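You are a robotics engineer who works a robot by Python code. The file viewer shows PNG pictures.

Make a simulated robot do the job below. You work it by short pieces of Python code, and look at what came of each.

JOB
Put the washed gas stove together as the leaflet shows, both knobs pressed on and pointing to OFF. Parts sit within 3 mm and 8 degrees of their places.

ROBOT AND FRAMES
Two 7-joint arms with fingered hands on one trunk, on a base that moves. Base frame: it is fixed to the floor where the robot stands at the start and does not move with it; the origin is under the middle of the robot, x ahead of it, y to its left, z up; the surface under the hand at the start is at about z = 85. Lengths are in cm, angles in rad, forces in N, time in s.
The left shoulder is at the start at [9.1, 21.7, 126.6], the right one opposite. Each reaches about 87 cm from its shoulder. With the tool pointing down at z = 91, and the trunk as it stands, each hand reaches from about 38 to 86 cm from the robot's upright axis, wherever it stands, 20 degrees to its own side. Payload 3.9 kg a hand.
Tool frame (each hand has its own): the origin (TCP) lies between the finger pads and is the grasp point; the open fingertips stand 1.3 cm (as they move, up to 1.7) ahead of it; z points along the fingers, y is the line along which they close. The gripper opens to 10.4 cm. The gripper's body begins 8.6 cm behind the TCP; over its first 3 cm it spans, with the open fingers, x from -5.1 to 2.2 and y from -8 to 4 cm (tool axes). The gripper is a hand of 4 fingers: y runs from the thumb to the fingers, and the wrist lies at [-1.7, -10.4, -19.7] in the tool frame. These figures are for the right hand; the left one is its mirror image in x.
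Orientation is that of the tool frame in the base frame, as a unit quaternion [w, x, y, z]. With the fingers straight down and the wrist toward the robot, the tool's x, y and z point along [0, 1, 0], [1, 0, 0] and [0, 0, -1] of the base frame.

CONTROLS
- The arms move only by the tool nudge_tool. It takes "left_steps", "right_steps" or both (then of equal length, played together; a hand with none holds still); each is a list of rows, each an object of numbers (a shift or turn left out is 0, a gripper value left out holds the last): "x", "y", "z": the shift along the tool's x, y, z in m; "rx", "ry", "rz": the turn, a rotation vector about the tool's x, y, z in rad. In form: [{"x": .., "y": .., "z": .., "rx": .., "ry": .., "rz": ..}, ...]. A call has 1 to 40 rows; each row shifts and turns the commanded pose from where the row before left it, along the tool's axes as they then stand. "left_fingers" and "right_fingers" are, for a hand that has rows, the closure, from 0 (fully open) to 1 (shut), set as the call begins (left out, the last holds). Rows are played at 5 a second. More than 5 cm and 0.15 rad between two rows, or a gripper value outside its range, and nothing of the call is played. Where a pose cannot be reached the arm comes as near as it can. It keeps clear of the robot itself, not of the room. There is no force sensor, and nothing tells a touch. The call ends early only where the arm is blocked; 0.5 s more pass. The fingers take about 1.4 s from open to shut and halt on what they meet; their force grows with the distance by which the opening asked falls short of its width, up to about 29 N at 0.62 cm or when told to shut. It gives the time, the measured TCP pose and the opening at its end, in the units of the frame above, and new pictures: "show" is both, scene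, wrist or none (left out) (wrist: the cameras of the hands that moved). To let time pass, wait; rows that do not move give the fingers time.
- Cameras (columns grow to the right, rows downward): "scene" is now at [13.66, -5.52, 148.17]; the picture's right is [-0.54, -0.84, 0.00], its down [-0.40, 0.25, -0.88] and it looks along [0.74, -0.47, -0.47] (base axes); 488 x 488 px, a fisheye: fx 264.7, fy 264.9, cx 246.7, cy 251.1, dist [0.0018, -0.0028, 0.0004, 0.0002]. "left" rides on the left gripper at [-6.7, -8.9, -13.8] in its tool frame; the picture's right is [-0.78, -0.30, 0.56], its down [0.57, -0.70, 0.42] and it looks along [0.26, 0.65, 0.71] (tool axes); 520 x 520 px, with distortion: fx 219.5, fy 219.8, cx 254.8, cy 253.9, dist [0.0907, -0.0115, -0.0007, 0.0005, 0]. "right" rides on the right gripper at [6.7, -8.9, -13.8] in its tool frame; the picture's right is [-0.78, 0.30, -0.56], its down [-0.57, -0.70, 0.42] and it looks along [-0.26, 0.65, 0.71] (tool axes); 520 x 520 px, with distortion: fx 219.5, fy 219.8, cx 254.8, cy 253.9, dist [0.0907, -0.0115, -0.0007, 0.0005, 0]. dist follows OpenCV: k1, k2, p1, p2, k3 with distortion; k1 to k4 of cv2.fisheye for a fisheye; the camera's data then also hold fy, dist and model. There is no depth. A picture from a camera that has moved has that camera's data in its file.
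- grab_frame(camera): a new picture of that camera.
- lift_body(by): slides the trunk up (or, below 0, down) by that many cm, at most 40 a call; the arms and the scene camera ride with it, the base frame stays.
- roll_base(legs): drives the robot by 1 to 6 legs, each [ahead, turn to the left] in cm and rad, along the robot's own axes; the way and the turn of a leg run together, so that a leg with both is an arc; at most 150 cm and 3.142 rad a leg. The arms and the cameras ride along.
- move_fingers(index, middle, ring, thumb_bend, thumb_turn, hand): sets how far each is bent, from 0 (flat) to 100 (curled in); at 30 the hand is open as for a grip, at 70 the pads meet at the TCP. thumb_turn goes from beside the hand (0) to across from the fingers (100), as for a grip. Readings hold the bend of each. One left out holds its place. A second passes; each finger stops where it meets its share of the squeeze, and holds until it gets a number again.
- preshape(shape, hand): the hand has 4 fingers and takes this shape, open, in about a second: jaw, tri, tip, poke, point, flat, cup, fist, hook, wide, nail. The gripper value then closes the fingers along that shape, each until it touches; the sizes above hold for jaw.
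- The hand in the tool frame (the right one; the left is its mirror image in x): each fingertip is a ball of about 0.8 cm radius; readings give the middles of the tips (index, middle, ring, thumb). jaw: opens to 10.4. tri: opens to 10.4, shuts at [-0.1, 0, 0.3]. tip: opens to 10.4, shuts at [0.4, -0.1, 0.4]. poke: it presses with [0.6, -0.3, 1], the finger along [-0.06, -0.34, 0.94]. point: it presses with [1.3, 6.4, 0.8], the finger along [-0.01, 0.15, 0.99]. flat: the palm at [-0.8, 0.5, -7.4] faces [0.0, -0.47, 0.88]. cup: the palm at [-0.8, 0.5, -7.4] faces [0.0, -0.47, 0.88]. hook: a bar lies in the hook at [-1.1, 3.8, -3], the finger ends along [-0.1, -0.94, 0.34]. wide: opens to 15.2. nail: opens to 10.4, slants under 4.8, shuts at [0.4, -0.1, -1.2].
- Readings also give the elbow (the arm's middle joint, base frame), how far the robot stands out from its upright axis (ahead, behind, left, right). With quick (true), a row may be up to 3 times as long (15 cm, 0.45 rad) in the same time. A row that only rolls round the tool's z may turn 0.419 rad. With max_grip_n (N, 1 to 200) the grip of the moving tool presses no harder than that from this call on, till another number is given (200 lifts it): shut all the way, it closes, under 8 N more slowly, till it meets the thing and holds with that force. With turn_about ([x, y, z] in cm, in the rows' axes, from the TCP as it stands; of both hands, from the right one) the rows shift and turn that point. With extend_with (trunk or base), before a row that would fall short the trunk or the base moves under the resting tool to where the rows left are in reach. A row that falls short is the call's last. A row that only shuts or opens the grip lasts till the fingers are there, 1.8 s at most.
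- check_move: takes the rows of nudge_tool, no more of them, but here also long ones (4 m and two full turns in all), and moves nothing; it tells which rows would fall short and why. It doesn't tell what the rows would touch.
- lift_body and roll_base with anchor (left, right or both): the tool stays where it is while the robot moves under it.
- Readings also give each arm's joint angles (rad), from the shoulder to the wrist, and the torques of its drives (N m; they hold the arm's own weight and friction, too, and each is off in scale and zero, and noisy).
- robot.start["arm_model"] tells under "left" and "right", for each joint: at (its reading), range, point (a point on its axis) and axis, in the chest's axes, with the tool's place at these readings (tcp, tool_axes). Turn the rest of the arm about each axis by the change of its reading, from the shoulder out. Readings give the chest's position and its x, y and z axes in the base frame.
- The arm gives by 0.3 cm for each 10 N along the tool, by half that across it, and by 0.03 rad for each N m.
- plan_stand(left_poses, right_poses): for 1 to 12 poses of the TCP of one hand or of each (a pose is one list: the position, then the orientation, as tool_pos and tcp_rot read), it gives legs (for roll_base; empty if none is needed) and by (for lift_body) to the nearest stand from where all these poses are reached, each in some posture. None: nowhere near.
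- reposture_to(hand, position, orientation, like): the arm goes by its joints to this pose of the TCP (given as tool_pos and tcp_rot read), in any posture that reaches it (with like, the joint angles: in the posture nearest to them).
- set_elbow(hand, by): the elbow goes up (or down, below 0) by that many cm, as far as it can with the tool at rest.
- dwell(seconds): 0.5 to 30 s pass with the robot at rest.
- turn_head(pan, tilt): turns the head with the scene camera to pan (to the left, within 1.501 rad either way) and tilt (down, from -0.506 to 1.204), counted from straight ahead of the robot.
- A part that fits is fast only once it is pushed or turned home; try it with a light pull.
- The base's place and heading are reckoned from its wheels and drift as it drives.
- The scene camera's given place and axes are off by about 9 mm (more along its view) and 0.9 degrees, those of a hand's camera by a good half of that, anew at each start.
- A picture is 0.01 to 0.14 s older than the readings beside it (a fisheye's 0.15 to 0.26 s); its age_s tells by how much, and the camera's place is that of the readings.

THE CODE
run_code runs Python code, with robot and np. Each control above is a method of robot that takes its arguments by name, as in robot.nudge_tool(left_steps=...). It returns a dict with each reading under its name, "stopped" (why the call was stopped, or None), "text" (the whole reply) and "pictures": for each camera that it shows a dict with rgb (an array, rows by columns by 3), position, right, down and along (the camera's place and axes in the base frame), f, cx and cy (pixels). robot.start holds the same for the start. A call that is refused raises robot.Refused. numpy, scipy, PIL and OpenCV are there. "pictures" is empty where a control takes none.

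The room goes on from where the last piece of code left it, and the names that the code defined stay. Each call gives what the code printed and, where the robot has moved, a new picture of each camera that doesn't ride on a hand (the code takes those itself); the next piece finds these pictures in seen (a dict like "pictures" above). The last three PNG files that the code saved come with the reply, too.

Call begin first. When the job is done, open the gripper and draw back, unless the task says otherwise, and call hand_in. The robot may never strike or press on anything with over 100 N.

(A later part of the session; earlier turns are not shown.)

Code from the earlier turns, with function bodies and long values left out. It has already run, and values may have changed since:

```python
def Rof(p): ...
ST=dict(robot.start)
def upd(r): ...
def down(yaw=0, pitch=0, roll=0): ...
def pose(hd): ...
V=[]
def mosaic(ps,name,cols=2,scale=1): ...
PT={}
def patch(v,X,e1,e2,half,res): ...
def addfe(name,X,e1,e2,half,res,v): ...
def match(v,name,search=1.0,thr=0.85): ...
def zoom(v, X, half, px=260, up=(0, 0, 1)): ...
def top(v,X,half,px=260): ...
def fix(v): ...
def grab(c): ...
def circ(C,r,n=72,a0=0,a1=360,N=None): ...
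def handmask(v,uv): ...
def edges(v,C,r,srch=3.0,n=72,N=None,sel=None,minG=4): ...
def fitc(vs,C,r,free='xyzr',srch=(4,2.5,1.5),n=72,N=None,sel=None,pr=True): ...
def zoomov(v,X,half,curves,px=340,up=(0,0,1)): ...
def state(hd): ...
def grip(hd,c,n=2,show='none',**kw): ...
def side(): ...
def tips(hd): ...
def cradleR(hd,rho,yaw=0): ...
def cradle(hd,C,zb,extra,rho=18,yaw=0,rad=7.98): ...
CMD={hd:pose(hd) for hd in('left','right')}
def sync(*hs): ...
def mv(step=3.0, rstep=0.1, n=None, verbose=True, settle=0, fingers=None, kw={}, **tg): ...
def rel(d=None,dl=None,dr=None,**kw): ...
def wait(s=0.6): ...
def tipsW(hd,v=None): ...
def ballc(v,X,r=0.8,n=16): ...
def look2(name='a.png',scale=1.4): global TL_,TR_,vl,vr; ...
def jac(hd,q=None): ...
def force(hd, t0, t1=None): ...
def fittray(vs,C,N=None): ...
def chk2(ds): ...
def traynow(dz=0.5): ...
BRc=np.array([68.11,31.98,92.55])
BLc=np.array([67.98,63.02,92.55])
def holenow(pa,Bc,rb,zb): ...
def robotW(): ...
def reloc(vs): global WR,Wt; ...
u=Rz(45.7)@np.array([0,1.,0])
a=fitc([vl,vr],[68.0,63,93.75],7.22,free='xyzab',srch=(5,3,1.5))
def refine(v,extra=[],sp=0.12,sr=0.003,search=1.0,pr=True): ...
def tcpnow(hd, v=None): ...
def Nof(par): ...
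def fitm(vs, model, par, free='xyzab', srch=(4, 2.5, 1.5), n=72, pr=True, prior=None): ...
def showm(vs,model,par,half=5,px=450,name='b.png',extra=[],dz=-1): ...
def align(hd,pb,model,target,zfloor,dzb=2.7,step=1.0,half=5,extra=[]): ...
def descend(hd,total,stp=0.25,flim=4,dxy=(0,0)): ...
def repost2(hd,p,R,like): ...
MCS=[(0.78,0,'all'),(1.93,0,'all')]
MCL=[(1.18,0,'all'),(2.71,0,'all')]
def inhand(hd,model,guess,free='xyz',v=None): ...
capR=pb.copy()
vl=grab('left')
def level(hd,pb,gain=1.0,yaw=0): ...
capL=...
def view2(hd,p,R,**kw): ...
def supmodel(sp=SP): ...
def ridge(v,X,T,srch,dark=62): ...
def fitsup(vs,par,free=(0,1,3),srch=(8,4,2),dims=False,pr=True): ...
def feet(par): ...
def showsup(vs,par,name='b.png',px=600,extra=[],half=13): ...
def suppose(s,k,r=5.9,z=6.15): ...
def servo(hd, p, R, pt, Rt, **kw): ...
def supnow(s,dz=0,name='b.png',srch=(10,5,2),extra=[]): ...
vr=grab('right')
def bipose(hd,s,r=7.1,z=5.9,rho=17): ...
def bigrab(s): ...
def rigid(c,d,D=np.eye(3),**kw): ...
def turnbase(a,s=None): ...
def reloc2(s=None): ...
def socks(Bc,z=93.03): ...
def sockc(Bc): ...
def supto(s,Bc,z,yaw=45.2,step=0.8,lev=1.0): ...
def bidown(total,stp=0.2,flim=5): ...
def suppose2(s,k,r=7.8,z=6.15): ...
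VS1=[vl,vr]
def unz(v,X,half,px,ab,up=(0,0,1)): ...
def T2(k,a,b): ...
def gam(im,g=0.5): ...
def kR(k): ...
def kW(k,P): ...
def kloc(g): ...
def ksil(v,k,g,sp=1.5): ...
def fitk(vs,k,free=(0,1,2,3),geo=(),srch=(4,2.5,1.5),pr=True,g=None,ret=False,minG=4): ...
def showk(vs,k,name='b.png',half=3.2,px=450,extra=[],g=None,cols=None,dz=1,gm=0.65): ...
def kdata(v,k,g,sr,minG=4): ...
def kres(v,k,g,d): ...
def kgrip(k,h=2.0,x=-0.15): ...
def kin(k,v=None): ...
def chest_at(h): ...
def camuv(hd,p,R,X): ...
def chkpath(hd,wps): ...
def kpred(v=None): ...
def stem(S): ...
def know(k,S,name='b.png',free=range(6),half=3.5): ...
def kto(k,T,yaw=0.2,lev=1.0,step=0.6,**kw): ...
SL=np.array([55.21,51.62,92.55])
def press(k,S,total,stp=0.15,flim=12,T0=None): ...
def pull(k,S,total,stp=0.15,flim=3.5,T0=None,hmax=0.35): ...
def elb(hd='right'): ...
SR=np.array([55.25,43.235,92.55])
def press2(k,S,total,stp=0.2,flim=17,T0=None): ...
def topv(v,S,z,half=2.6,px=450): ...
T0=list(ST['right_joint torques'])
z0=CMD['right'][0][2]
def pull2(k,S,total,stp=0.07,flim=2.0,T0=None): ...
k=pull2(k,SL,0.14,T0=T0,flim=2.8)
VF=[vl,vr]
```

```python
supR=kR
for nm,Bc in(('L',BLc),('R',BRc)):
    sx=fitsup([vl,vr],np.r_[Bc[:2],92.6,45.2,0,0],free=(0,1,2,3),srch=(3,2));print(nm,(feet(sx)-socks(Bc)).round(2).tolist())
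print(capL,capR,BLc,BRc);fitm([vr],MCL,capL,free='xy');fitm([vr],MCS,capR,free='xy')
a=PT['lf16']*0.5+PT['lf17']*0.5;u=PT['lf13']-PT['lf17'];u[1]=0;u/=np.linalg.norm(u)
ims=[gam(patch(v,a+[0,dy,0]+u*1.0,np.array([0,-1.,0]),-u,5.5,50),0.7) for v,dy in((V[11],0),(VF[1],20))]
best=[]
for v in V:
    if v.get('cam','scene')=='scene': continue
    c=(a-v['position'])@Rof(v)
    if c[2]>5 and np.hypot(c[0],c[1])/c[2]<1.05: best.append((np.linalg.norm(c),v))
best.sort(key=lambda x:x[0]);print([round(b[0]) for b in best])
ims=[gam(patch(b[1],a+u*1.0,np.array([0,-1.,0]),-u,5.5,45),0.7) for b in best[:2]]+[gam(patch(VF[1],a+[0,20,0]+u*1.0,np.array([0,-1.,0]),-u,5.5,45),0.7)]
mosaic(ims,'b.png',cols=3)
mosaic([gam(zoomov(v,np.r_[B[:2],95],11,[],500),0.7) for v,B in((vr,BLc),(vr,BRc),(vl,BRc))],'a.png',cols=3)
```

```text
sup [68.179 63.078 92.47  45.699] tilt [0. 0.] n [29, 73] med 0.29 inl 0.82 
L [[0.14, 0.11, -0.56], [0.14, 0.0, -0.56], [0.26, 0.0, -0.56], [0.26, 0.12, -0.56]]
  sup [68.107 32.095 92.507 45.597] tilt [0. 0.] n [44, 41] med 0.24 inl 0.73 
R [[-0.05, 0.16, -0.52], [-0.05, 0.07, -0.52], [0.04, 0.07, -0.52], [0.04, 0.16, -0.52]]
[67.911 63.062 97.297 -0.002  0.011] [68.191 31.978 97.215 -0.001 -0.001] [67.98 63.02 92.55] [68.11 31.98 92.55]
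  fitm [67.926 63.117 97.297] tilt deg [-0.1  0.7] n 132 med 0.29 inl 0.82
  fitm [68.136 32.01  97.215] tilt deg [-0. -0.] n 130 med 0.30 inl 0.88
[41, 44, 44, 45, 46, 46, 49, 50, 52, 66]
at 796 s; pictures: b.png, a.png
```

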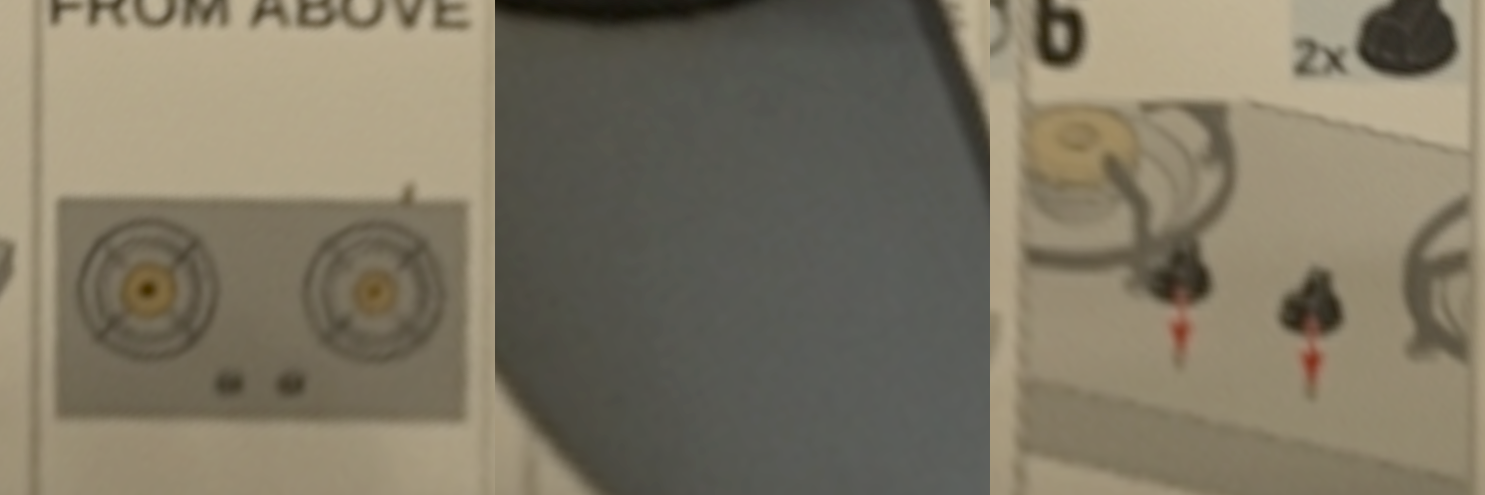

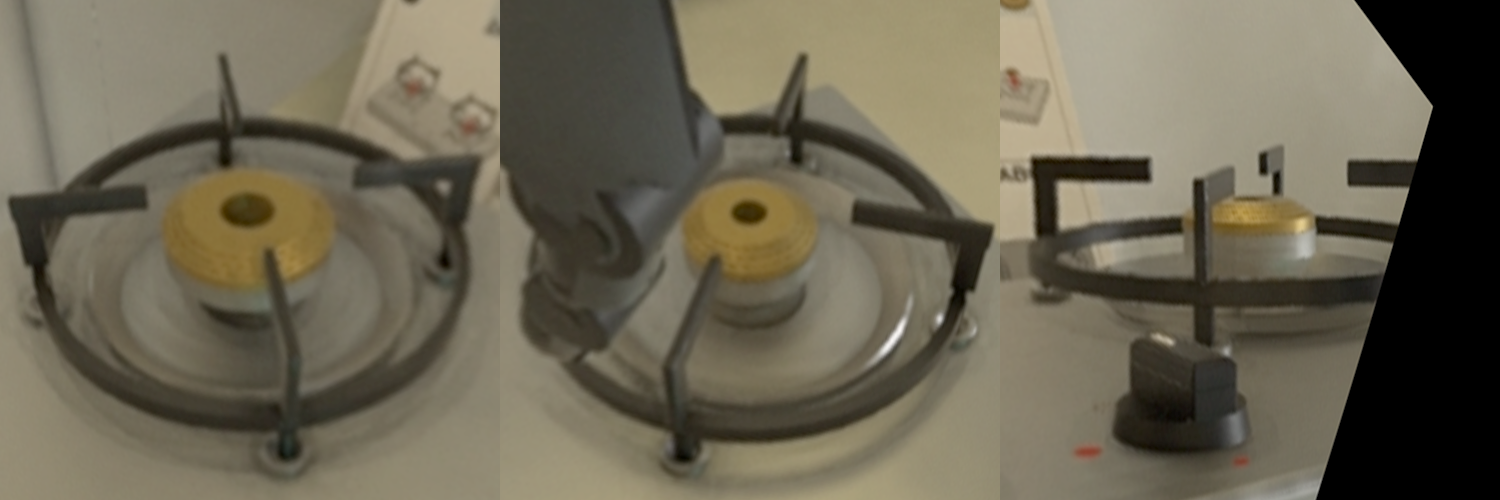

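```python
va=vr
sx=fitsup([va],np.r_[BLc[:2],92.57,45.2,0,0],free=(0,1,3),srch=(3,2))
if chkpath('left',[([44,66,108],down(-5,25)),([58,72,110],down(-25,8))]):
    mv(left=([44,66,108],down(-5,25)),step=3);mv(left=([58,72,110],down(-25,8)),settle=2)
look2('a.png');refine(vl);refine(vr)
fitsup([vl],np.r_[BLc[:2],92.57,45.2,0,0],free=(0,1,3),srch=(3,2))
sx=fitsup([vl,vr],np.r_[BLc[:2],92.57,45.2,0,0],free=range(6),srch=(3,2));print((feet(sx)-socks(BLc)).round(2).tolist())
fitm([vl,vr],MCL,capL,free='xyz')
showsup([vl,vr],sx,'b.png',extra=[sockc(BLc)])
```

```text
sup [68.119 63.036 92.57  45.653] tilt [0. 0.] n [75] med 0.40 inl 0.76 
7 every row is in reach
  left at [ 43.973  66.071 108.04 ] err [-0.027  0.071  0.04 ] rot [ 0.03 -0.18  0.21] w 3.68 elbow [ -5.  57. 130.] t 797.7
  left at [ 57.738  72.112 110.02 ] err [-0.262  0.112  0.02 ] rot [-0.22 -0.19  0.33] w 3.68 elbow [ 19.  59. 137.] t 799.6
tipsL [ 59.676  70.272 109.995  55.372  73.189 109.258] tipsR [ 59.804  45.61  110.043  55.905  42.765 109.317] gap 27.54
 fing [-0.87, 2.51, 0.36] [-0.01, -2.67, 0.35] [0.88, 2.27, 0.42] [-0.05, -2.52, 0.29]
 tq [14.97, -0.98, 4.59, -4.52, 1.04, 0.12, 0.11] [13.43, 1.27, 8.52, 2.09, -1.32, -0.04, 0.05]
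  refine left 27 med 0.10 max 0.47 [-0.27  -0.036  0.064  0.007 -0.005 -0.04 ]
  refine right 16 med 0.07 max 0.16 [-0.157 -0.024  0.065 -0.044  0.026  0.021]
  sup [68.045 63.007 92.57  45.334] tilt [0. 0.] n [63] med 0.18 inl 0.84 
  sup [68.087 63.004 92.54  45.467] tilt [-0.2  0.3] n [63, 71] med 0.26 inl 0.78 
[[0.08, 0.01, -0.54], [0.08, -0.05, -0.48], [0.14, -0.05, -0.44], [0.14, 0.01, -0.51]]
  fitm [67.954 63.121 97.281] tilt deg [-0.1  0.7] n 260 med 0.28 inl 0.87
at 800 s; pictures: scene, a.png, b.png
```

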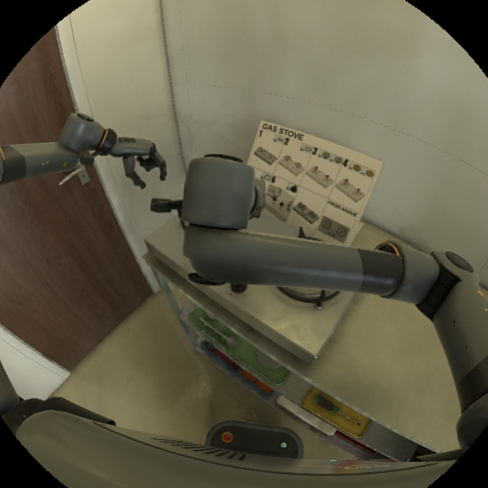

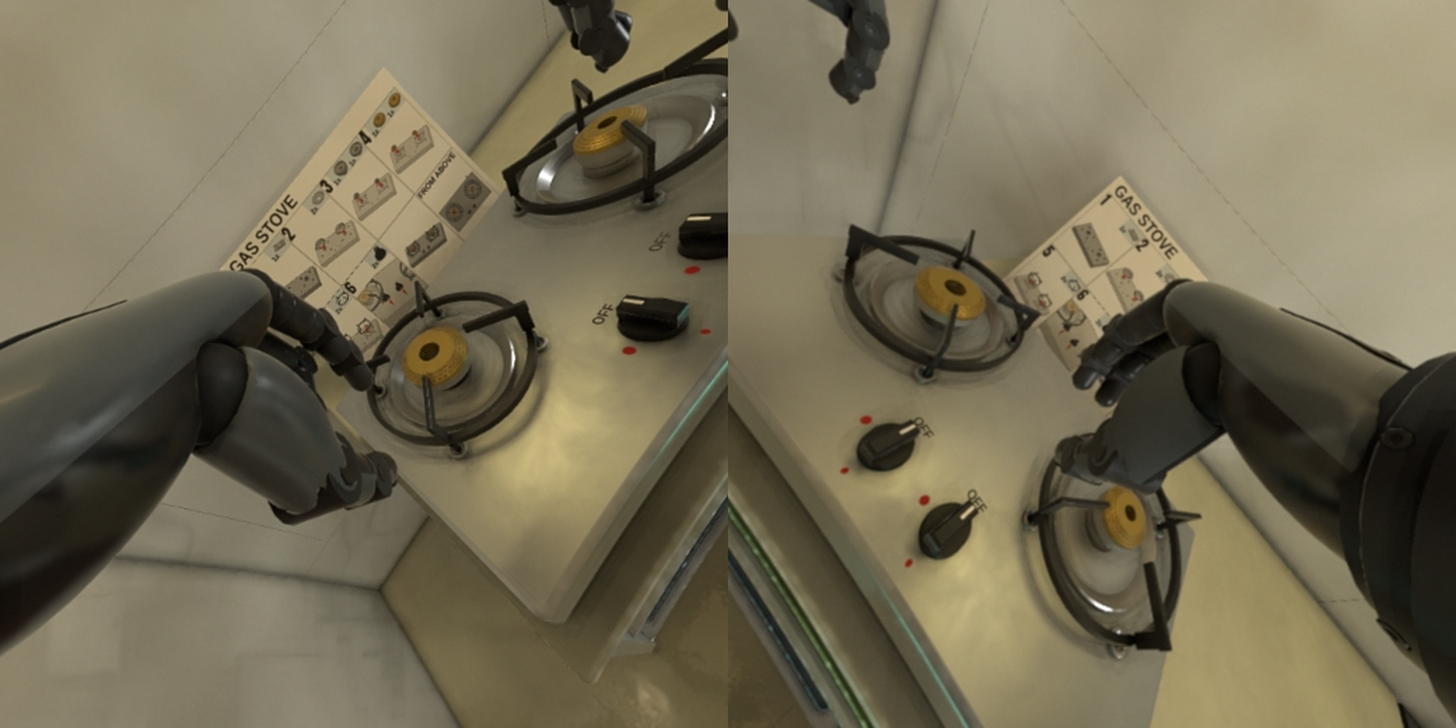

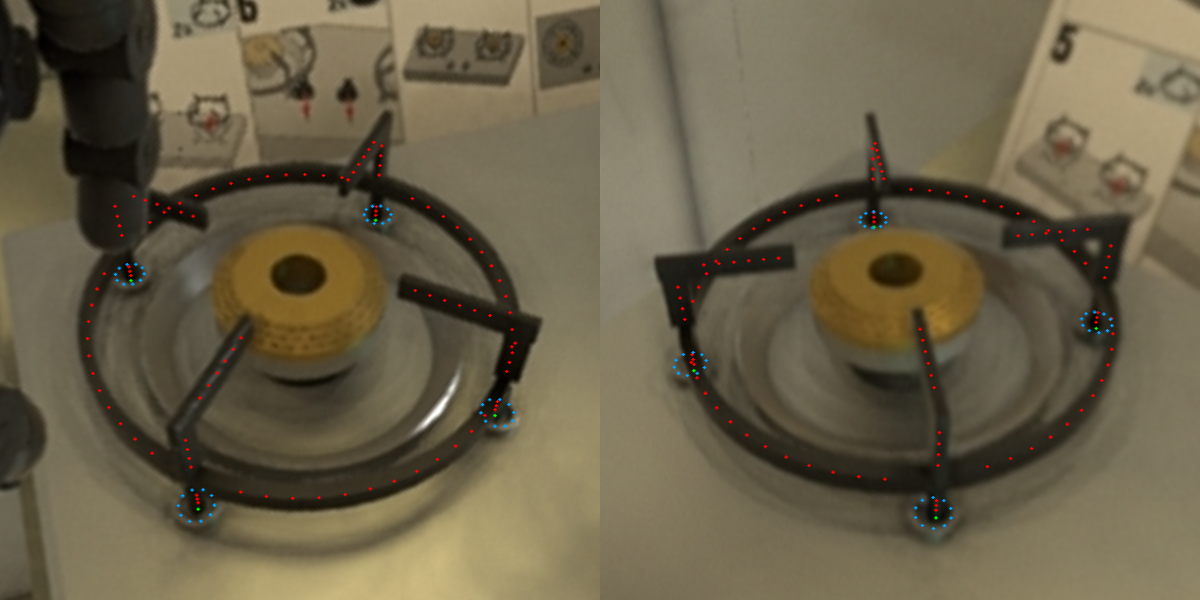

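```python
upd(robot.lift_body(by=6));wait(0.5);sync()
mv(left=(None,None),right=(None,None),n=4,fingers=dict(left=0.0,right=0.0))
r=upd(robot.roll_base(legs=[[-22,0]]));print(r['stopped']);wait(1.0);sync();print(robotW(),pose('left')[0],pose('right')[0])
look2('a.png')
```

```text
left at [ 57.546  72.1   116.   ] err [0.005 0.013 0.01 ] rot [0. 0. 0.] w 10.17 elbow [ 19.  59. 144.] t 803.2
  right at [ 58.014  43.673 116.15 ] err [-0.004  0.009  0.   ] rot [0. 0. 0.] w 10.33 elbow [ 62.   7. 122.] t 803.2
None
(array([-1.574,  0.575]), np.float64(29.11403401110097)) [ 37.819  61.482 115.99 ] [ 38.363  33.178 116.15 ]
tipsL [ 42.536  57.996 116.424  32.476  63.905 114.987] tipsR [ 43.173  36.666 116.818  33.052  30.668 114.87 ] gap 27.28
 fing [-1.18, 5.69, 0.38] [0.03, -6.0, 0.11] [1.17, 5.89, 0.33] [0.04, -5.98, 0.16]
 tq [14.84, -1.01, 4.91, -4.36, 1.04, 0.21, 0.01] [13.28, 1.06, 8.41, 2.0, -1.36, -0.02, 0.06]
at 806 s; pictures: scene, a.png
```

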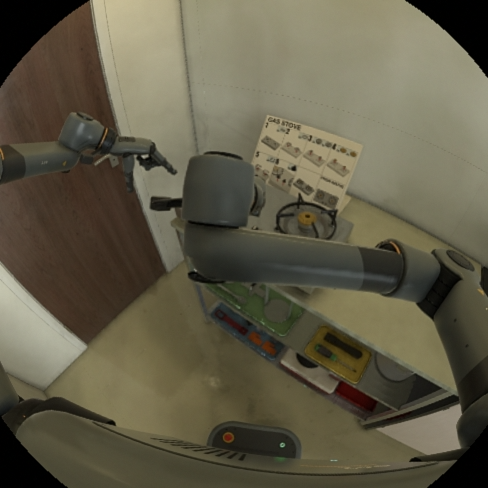

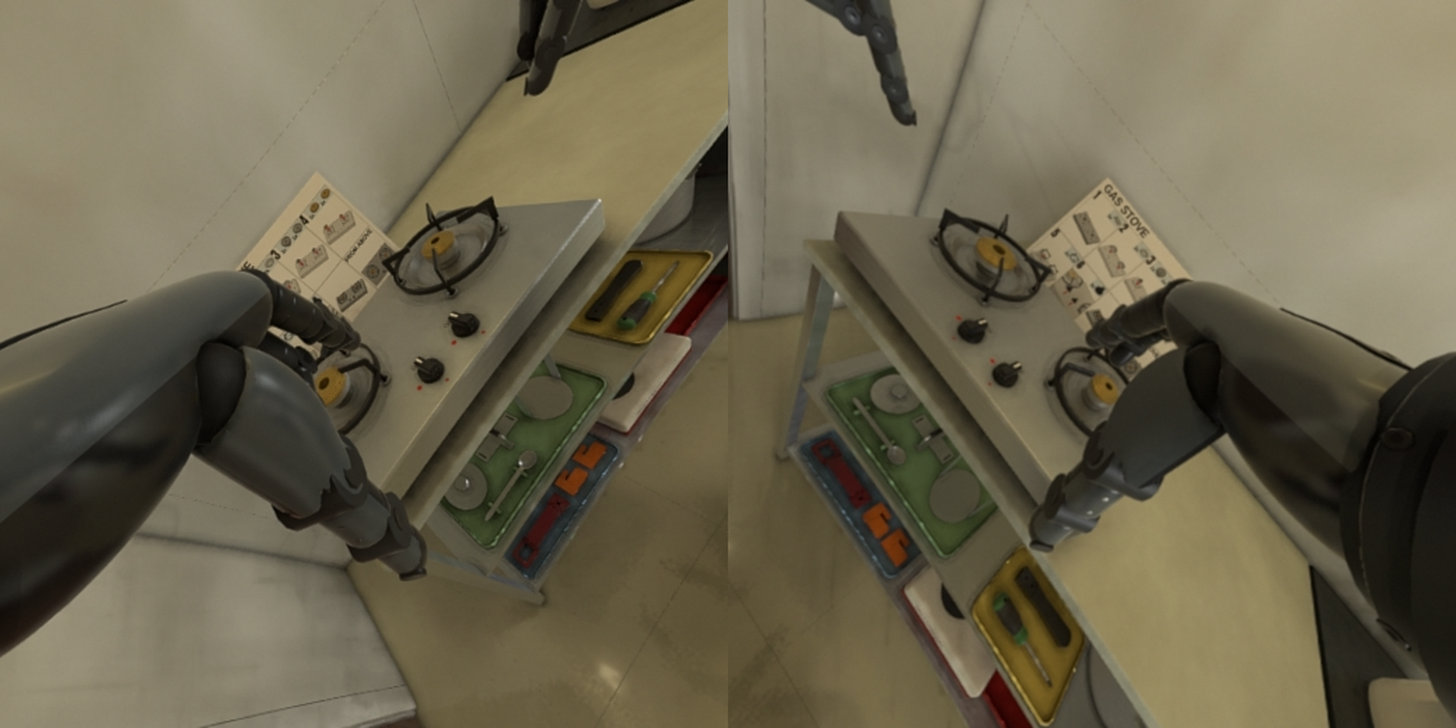

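Request:
hand_in()

```text
Handed in.
```

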